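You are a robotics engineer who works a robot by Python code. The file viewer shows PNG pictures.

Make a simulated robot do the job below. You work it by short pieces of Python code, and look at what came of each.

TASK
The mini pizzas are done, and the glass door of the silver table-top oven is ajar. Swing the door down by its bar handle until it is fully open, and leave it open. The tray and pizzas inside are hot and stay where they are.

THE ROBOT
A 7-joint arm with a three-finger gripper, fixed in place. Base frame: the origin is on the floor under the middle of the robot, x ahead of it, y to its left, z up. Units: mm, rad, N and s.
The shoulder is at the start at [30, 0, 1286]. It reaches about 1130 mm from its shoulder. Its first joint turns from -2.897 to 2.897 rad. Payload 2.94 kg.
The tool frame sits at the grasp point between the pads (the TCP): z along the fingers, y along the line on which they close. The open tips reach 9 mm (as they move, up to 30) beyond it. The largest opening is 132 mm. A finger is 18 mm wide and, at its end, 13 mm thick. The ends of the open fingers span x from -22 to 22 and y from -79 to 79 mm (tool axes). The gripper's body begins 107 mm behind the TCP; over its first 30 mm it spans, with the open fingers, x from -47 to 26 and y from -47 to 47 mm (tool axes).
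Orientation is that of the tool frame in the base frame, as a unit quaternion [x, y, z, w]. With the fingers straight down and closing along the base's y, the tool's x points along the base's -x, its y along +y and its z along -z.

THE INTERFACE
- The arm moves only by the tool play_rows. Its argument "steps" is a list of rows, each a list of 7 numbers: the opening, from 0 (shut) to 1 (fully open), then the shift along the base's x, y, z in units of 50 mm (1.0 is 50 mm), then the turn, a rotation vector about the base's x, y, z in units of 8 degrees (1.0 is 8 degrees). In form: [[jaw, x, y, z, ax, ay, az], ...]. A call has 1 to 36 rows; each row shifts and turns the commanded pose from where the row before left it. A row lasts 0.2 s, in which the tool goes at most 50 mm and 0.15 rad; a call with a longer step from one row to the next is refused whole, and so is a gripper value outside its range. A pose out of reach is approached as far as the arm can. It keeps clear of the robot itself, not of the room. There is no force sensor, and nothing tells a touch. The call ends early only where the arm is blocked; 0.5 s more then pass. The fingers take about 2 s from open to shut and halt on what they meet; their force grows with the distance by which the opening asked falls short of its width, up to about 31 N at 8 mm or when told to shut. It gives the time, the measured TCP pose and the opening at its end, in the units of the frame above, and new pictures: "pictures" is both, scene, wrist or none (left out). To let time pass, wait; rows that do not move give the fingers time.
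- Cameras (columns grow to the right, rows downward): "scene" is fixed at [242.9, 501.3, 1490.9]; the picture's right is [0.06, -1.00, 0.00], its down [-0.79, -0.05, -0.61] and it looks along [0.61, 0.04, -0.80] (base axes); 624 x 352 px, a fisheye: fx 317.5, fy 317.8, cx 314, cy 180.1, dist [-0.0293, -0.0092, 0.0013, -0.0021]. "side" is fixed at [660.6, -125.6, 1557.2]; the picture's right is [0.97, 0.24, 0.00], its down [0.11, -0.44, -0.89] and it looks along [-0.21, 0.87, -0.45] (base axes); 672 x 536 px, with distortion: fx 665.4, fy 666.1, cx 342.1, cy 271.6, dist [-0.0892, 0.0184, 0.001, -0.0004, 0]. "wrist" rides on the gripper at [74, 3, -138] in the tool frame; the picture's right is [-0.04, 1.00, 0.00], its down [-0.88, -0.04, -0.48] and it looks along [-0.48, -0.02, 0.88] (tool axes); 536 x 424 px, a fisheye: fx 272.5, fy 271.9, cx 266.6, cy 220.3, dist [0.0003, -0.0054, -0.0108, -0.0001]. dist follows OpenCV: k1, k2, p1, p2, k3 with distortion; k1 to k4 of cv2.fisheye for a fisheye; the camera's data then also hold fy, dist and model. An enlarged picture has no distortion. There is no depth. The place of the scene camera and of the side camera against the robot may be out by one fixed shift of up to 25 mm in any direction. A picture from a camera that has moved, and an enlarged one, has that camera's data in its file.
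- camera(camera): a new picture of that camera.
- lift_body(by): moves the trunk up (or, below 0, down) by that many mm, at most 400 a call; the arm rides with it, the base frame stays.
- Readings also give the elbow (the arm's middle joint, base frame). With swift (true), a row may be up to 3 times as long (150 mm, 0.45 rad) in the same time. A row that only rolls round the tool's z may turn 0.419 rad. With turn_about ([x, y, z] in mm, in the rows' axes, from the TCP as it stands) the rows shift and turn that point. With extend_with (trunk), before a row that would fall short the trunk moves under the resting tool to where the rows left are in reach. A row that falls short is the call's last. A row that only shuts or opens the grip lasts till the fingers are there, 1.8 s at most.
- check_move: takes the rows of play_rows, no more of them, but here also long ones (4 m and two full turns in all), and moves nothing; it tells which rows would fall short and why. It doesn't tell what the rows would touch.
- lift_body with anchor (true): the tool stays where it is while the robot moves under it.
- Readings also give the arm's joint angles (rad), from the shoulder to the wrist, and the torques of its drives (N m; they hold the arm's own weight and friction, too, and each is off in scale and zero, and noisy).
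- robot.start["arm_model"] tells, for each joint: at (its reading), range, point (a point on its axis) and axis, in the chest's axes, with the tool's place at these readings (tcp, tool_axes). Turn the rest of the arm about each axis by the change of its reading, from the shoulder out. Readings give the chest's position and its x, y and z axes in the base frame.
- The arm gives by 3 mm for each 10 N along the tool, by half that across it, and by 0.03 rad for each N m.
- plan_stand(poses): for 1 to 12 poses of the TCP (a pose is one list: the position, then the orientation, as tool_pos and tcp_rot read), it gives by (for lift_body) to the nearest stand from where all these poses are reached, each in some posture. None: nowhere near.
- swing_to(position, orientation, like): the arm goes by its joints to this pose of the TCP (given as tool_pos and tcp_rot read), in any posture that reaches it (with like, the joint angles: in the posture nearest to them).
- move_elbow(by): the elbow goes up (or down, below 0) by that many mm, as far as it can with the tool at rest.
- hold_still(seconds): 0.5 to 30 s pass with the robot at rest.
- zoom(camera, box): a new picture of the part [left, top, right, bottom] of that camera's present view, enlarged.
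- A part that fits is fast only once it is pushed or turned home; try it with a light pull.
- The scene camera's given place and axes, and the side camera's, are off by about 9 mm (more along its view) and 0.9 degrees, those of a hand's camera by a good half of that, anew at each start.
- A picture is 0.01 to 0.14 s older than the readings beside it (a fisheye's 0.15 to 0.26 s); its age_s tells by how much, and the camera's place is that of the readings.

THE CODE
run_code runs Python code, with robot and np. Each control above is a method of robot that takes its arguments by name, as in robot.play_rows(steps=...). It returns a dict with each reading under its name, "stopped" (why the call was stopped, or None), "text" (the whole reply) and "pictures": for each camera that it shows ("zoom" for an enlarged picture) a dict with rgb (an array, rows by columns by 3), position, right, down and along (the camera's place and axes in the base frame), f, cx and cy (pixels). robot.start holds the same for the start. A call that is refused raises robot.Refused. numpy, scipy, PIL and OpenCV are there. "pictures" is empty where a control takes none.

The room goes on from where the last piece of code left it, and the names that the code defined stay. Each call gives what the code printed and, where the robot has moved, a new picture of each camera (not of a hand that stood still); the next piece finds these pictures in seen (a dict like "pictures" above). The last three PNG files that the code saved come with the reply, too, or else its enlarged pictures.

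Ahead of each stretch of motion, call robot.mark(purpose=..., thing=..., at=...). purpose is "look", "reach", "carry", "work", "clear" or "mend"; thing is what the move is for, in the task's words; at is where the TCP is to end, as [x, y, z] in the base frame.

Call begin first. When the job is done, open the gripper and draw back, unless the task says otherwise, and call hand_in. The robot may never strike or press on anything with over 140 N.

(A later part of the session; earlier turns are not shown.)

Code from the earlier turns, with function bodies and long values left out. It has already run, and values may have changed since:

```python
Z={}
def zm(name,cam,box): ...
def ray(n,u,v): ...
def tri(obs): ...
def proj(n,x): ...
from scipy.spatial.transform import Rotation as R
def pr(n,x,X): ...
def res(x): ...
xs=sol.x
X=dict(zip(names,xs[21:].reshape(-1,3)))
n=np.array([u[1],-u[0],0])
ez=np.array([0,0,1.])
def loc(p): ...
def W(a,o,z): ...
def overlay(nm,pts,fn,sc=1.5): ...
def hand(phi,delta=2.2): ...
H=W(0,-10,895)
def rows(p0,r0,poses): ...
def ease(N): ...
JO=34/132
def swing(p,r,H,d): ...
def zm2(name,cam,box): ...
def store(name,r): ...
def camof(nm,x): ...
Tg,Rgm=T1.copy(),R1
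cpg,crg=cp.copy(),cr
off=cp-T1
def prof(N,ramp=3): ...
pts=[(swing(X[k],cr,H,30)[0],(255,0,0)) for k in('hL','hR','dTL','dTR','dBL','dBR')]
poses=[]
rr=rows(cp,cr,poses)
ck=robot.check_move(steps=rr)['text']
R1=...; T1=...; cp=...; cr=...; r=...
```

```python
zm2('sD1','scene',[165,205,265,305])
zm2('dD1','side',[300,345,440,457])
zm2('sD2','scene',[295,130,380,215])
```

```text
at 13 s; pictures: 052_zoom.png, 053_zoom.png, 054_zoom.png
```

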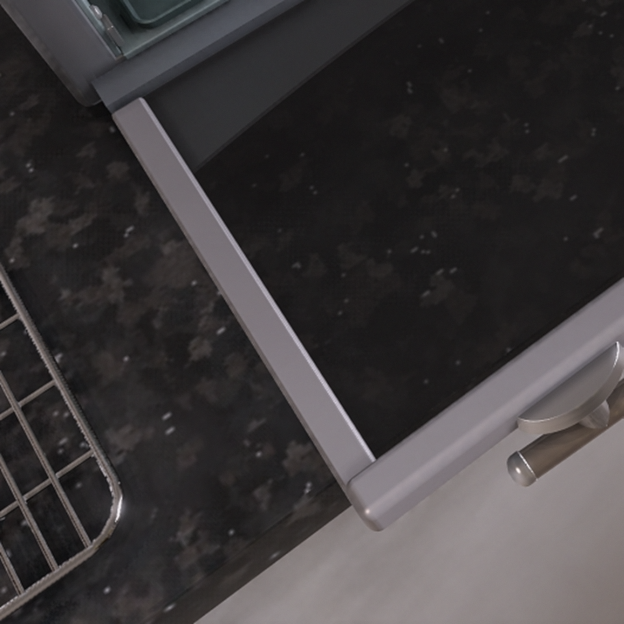

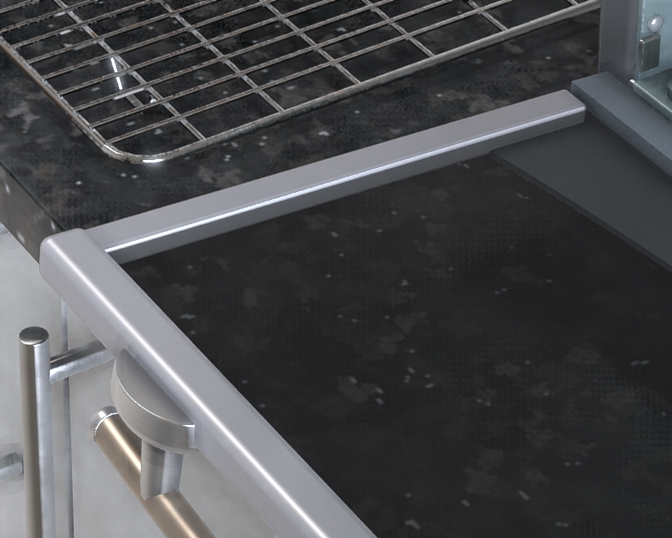

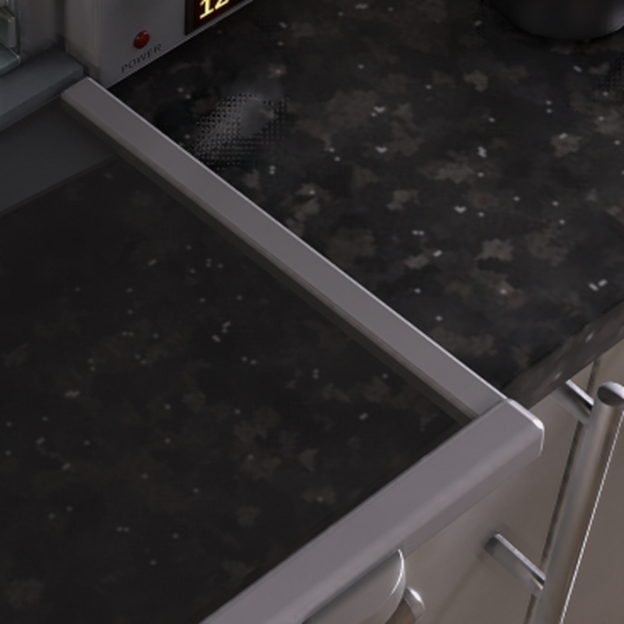

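```python
def tri2(obs):
    A=np.zeros((3,3));b=np.zeros(3);rs=[]
    for nm,uu,vv in obs:
        p,M=camof(nm,xs);c=Z[nm];d=M.T@np.array([(uu-c['cx'])/c['f'],(vv-c['cy'])/c['f'],1]);d/=np.linalg.norm(d)
        Q=np.eye(3)-np.outer(d,d);A+=Q;b+=Q@p;rs.append((p,Q))
    x=np.linalg.solve(A,b);return loc(x).round(1),[round(float(np.linalg.norm(Q@(x-p))),1) for p,Q in rs]
a1=tri2([('sD1',142,98),('dD1',584,106)]);a2=tri2([('sD1',375,459),('dD1',106,251)])
print(a1,a2,90-np.degrees(np.arctan2(a2[0][2]-a1[0][2],a2[0][1]-a1[0][1])))
print(tri2([('sD1',521,468),('dD1',106,423)]),loc(swing(X['hL'],cr,H,74)[0]))
print(tri2([('sD2',141,39),('dD',625,457)]),loc(X['led']))
print(loc(T1))
```

```text
(array([-182. ,    1.4,  898.8]), [0.2, 0.2]) (array([-182. ,  202.4,  913.2]), [0.4, 0.4]) 85.90222883337816
(array([-143.2,  225. ,  877.9]), [0.6, 0.6]) [-144.11026065  223.78493402  879.36260275]
(array([220.9,  -1.6, 899.3]), [0.0, 0.0]) [ 2.20633329e+02 -7.94911842e-01  8.99586535e+02]
[  1.05957931 241.46608401 863.2       ]
at 13 s; pictures: none, as the robot has not moved
```

```python
poses=[]
for e in [0.3,0.6,0.85,1.0]:
    p,q=swing(Tg,crg,H,74+4.5*e);poses.append((0,p+off+n*1.0*e,q))
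robot.mark(purpose='work',thing='glass door of the oven, by its bar handle',at=(poses[-1][1]+(T1-cp)).round(1).tolist())
r=robot.play_rows(steps=rows(cp,cr,poses));print(r['text']);cp,cr=poses[-1][1:]
T1=np.array(r['tool_pos']);R1=R.from_quat(r['tcp_rot']);print(T1-cp,(R1*cr.inv()).as_rotvec())
zm2('sE1','scene',[165,205,265,305])
zm2('dE1','side',[300,345,440,457])
zm2('wE','wrist',[180,120,360,320]);store('wE',r)
```

```text
clock: 14.1
tool_pos: [527.5, 554.2, 850.8]
tcp_rot: [0.254, 0.645, 0.671, 0.263]
grip_width: 12.2
joint angles: [-0.848, 0.983, 1.121, 0.85, 0.026, -1.424, 1.567]
joint torques: [-0.56, -30.89, -16.74, -6.45, -0.78, 1.06, 0.11]
elbow: [266.9, 270.6, 1240.6]
joints allow a turn about the tool's z of: [1.396, -4.538]
trunk travel left (down, up): [-338.0, 202.0]
chest position: [2.6, 3.0, 1264.5]
chest axes: [[1.0, 0.0, -0.002], [0.0, 1.0, -0.0024], [0.002, 0.0024, 1.0]]
[-5.99089978 -6.35844218  6.61174069] [ 0.01110145 -0.00673307 -0.00321293]
at 14 s; pictures: scene, wrist, side, 056_zoom.png, 057_zoom.png, 058_zoom.png
```

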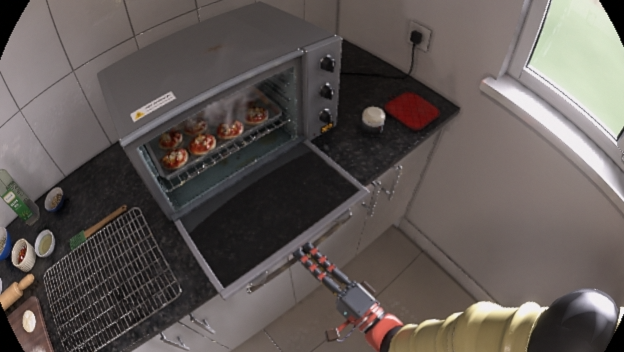

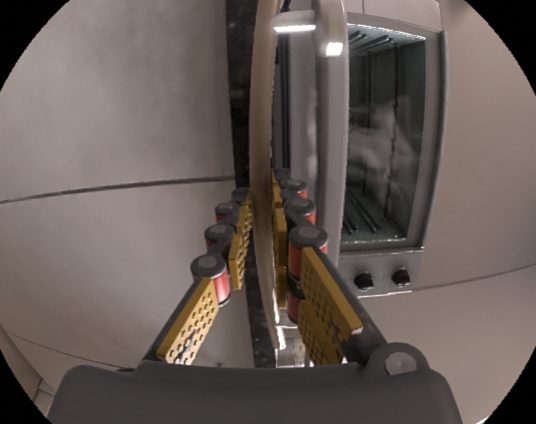

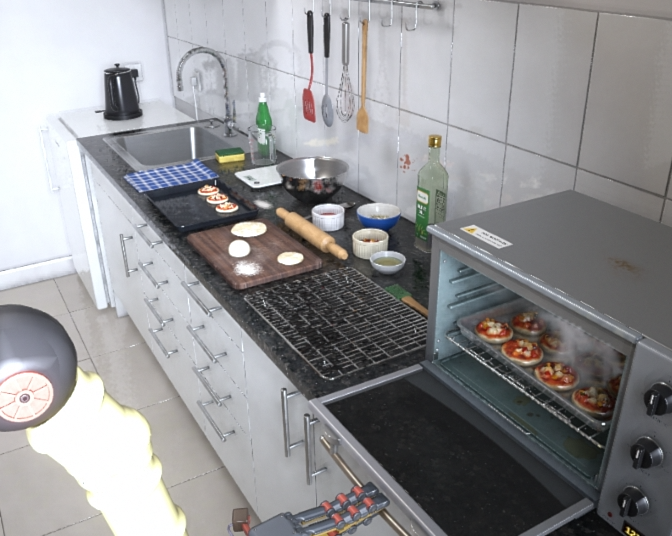

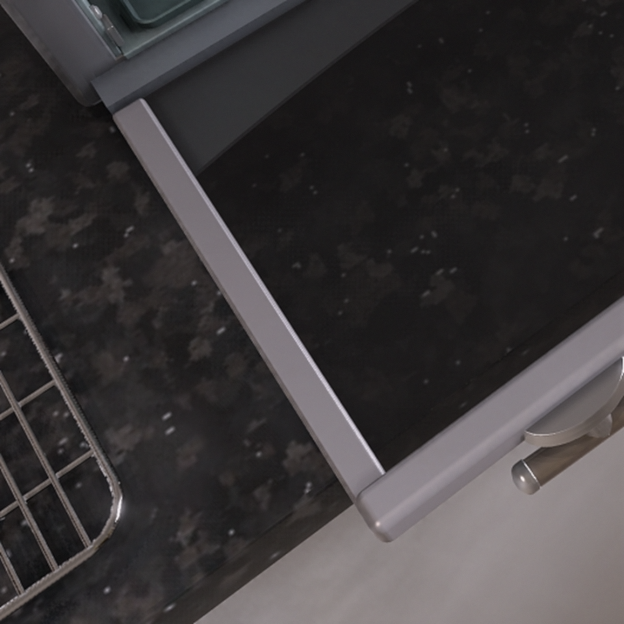

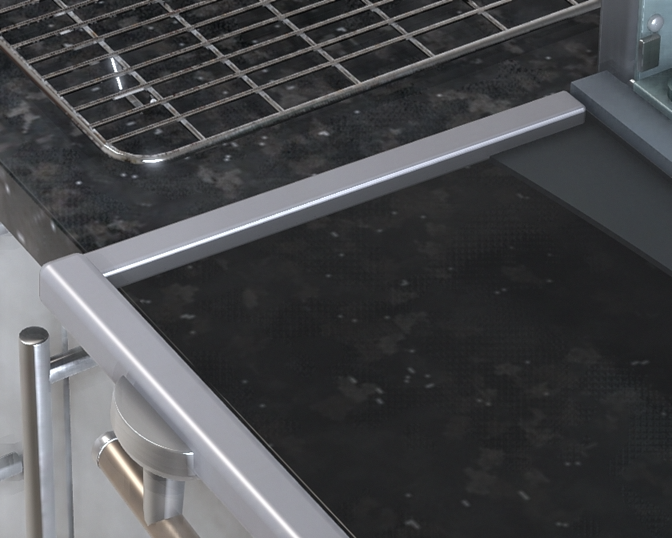

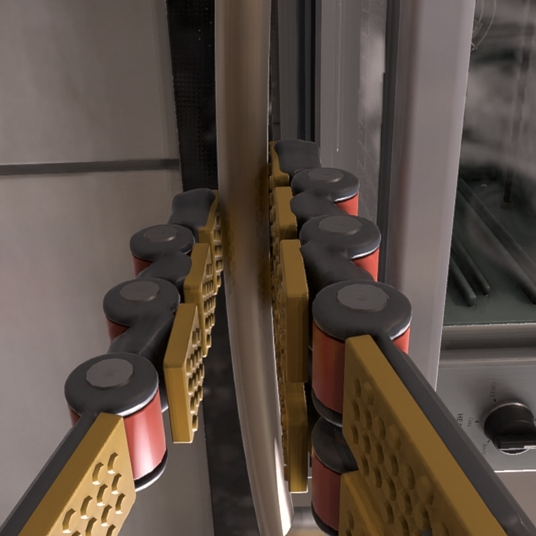

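```python
a1=tri2([('sE1',142,99),('dE1',584,108)]);a2=tri2([('sE1',385,472),('dE1',104,276)])
print(a1,a2,90-np.degrees(np.arctan2(a2[0][2]-a1[0][2],a2[0][1]-a1[0][1])))
back=-cr.apply([0,0,1]);back[2]=0;back/=np.linalg.norm(back)
p1=cp+ez*5.5
poses=[(0.16,p1,cr),(JO,p1,cr)]
for e in prof(10):
    s=120*e
    poses.append((JO if s<55 else 1.0,p1+back*s+ez*25*max(0,(s-50)/70)**2,cr))
poses+=[(1.0,poses[-1][1],cr)]*2
rr=rows(cp,cr,poses)
ck=robot.check_move(steps=rr)['text'];print(ck)
if 'every row is in reach' in ck:
    robot.mark(purpose='clear',thing='bar handle of the oven door',at=poses[-1][1].round(1).tolist())
    r=robot.play_rows(steps=rr);print(r['text']);cp,cr=poses[-1][1:]
    zm2('sF1','scene',[165,205,265,305])
    zm2('dF1','side',[300,345,440,457])
    zm2('sF','scene',[100,10,400,310])
```

```text
(array([-182.2,    1.1,  897.7]), [0.2, 0.2]) (array([-181.7,  203.9,  903.3]), [0.0, 0.0]) 88.41826996295597
every row is in reach
clock: 18.0
tool_pos: [451.9, 471.1, 875.9]
tcp_rot: [0.255, 0.651, 0.665, 0.26]
grip_width: 131.7
joint angles: [-0.852, 0.745, 1.321, 1.101, 0.03, -1.623, 1.573]
joint torques: [0.29, -29.31, -13.97, -4.28, 0.02, -2.34, 0.04]
elbow: [246.6, 250.1, 1285.7]
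joints allow a turn about the tool's z of: [1.396, -4.538]
trunk travel left (down, up): [-338.0, 202.0]
chest position: [2.9, 5.5, 1265.3]
chest axes: [[1.0, 0.0, -0.0034], [0.0, 1.0, -0.0042], [0.0034, 0.0042, 1.0]]
at 18 s; pictures: scene, wrist, side, 062_zoom.png, 063_zoom.png, 064_zoom.png
```

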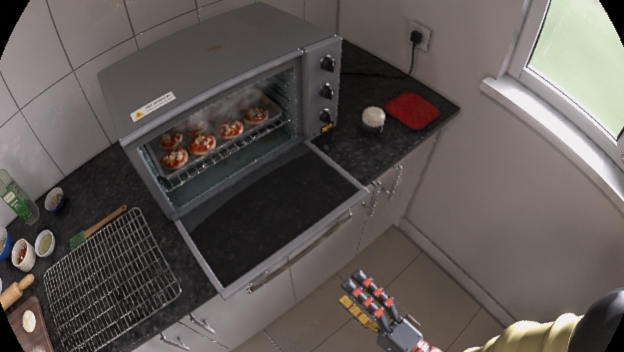

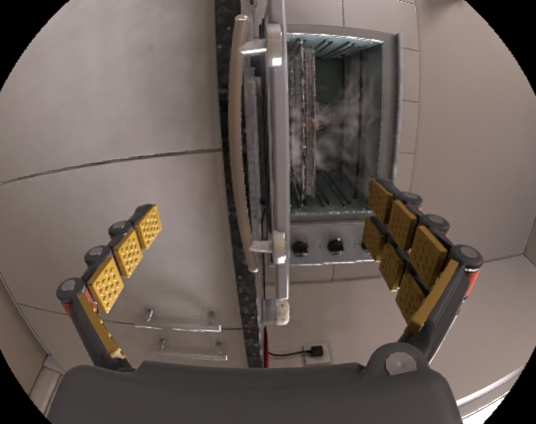

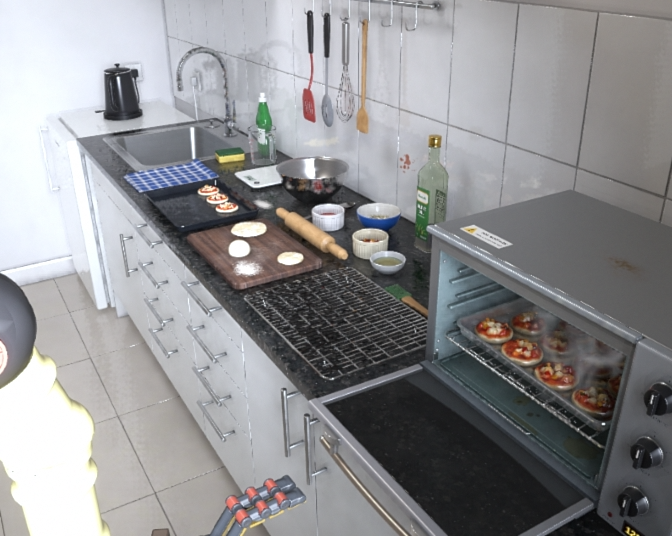

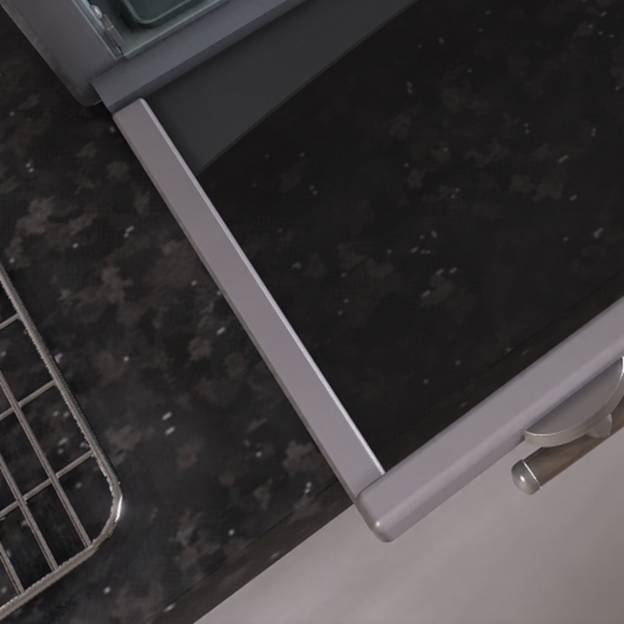

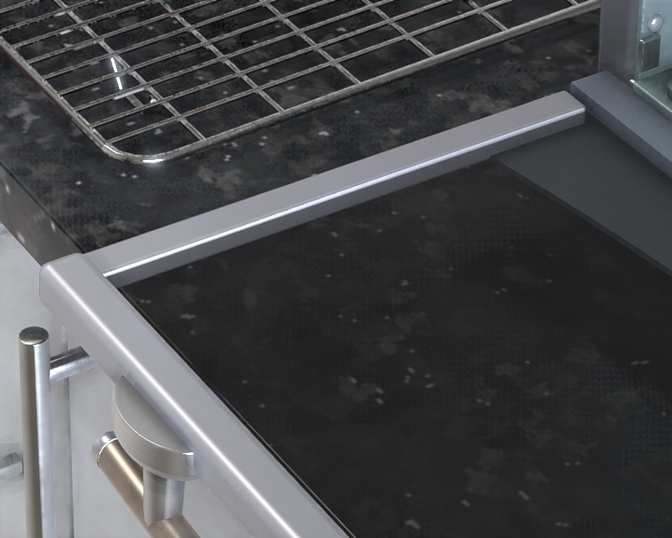

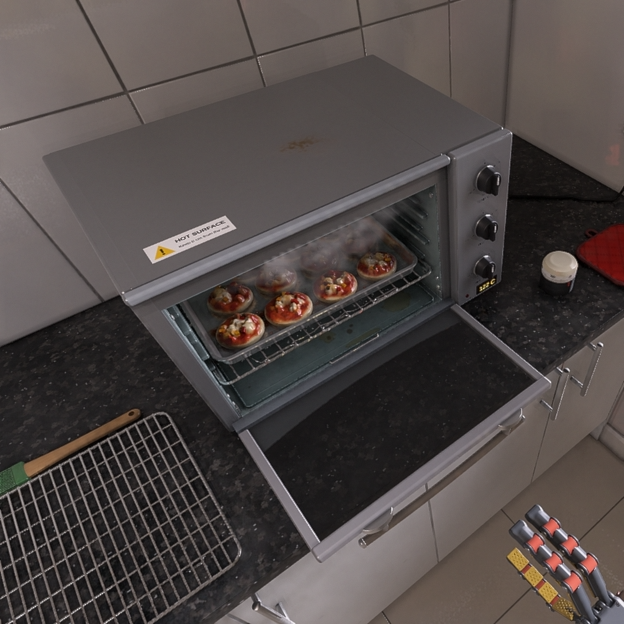

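Request:
hand_in()

```text
Handed in.
```

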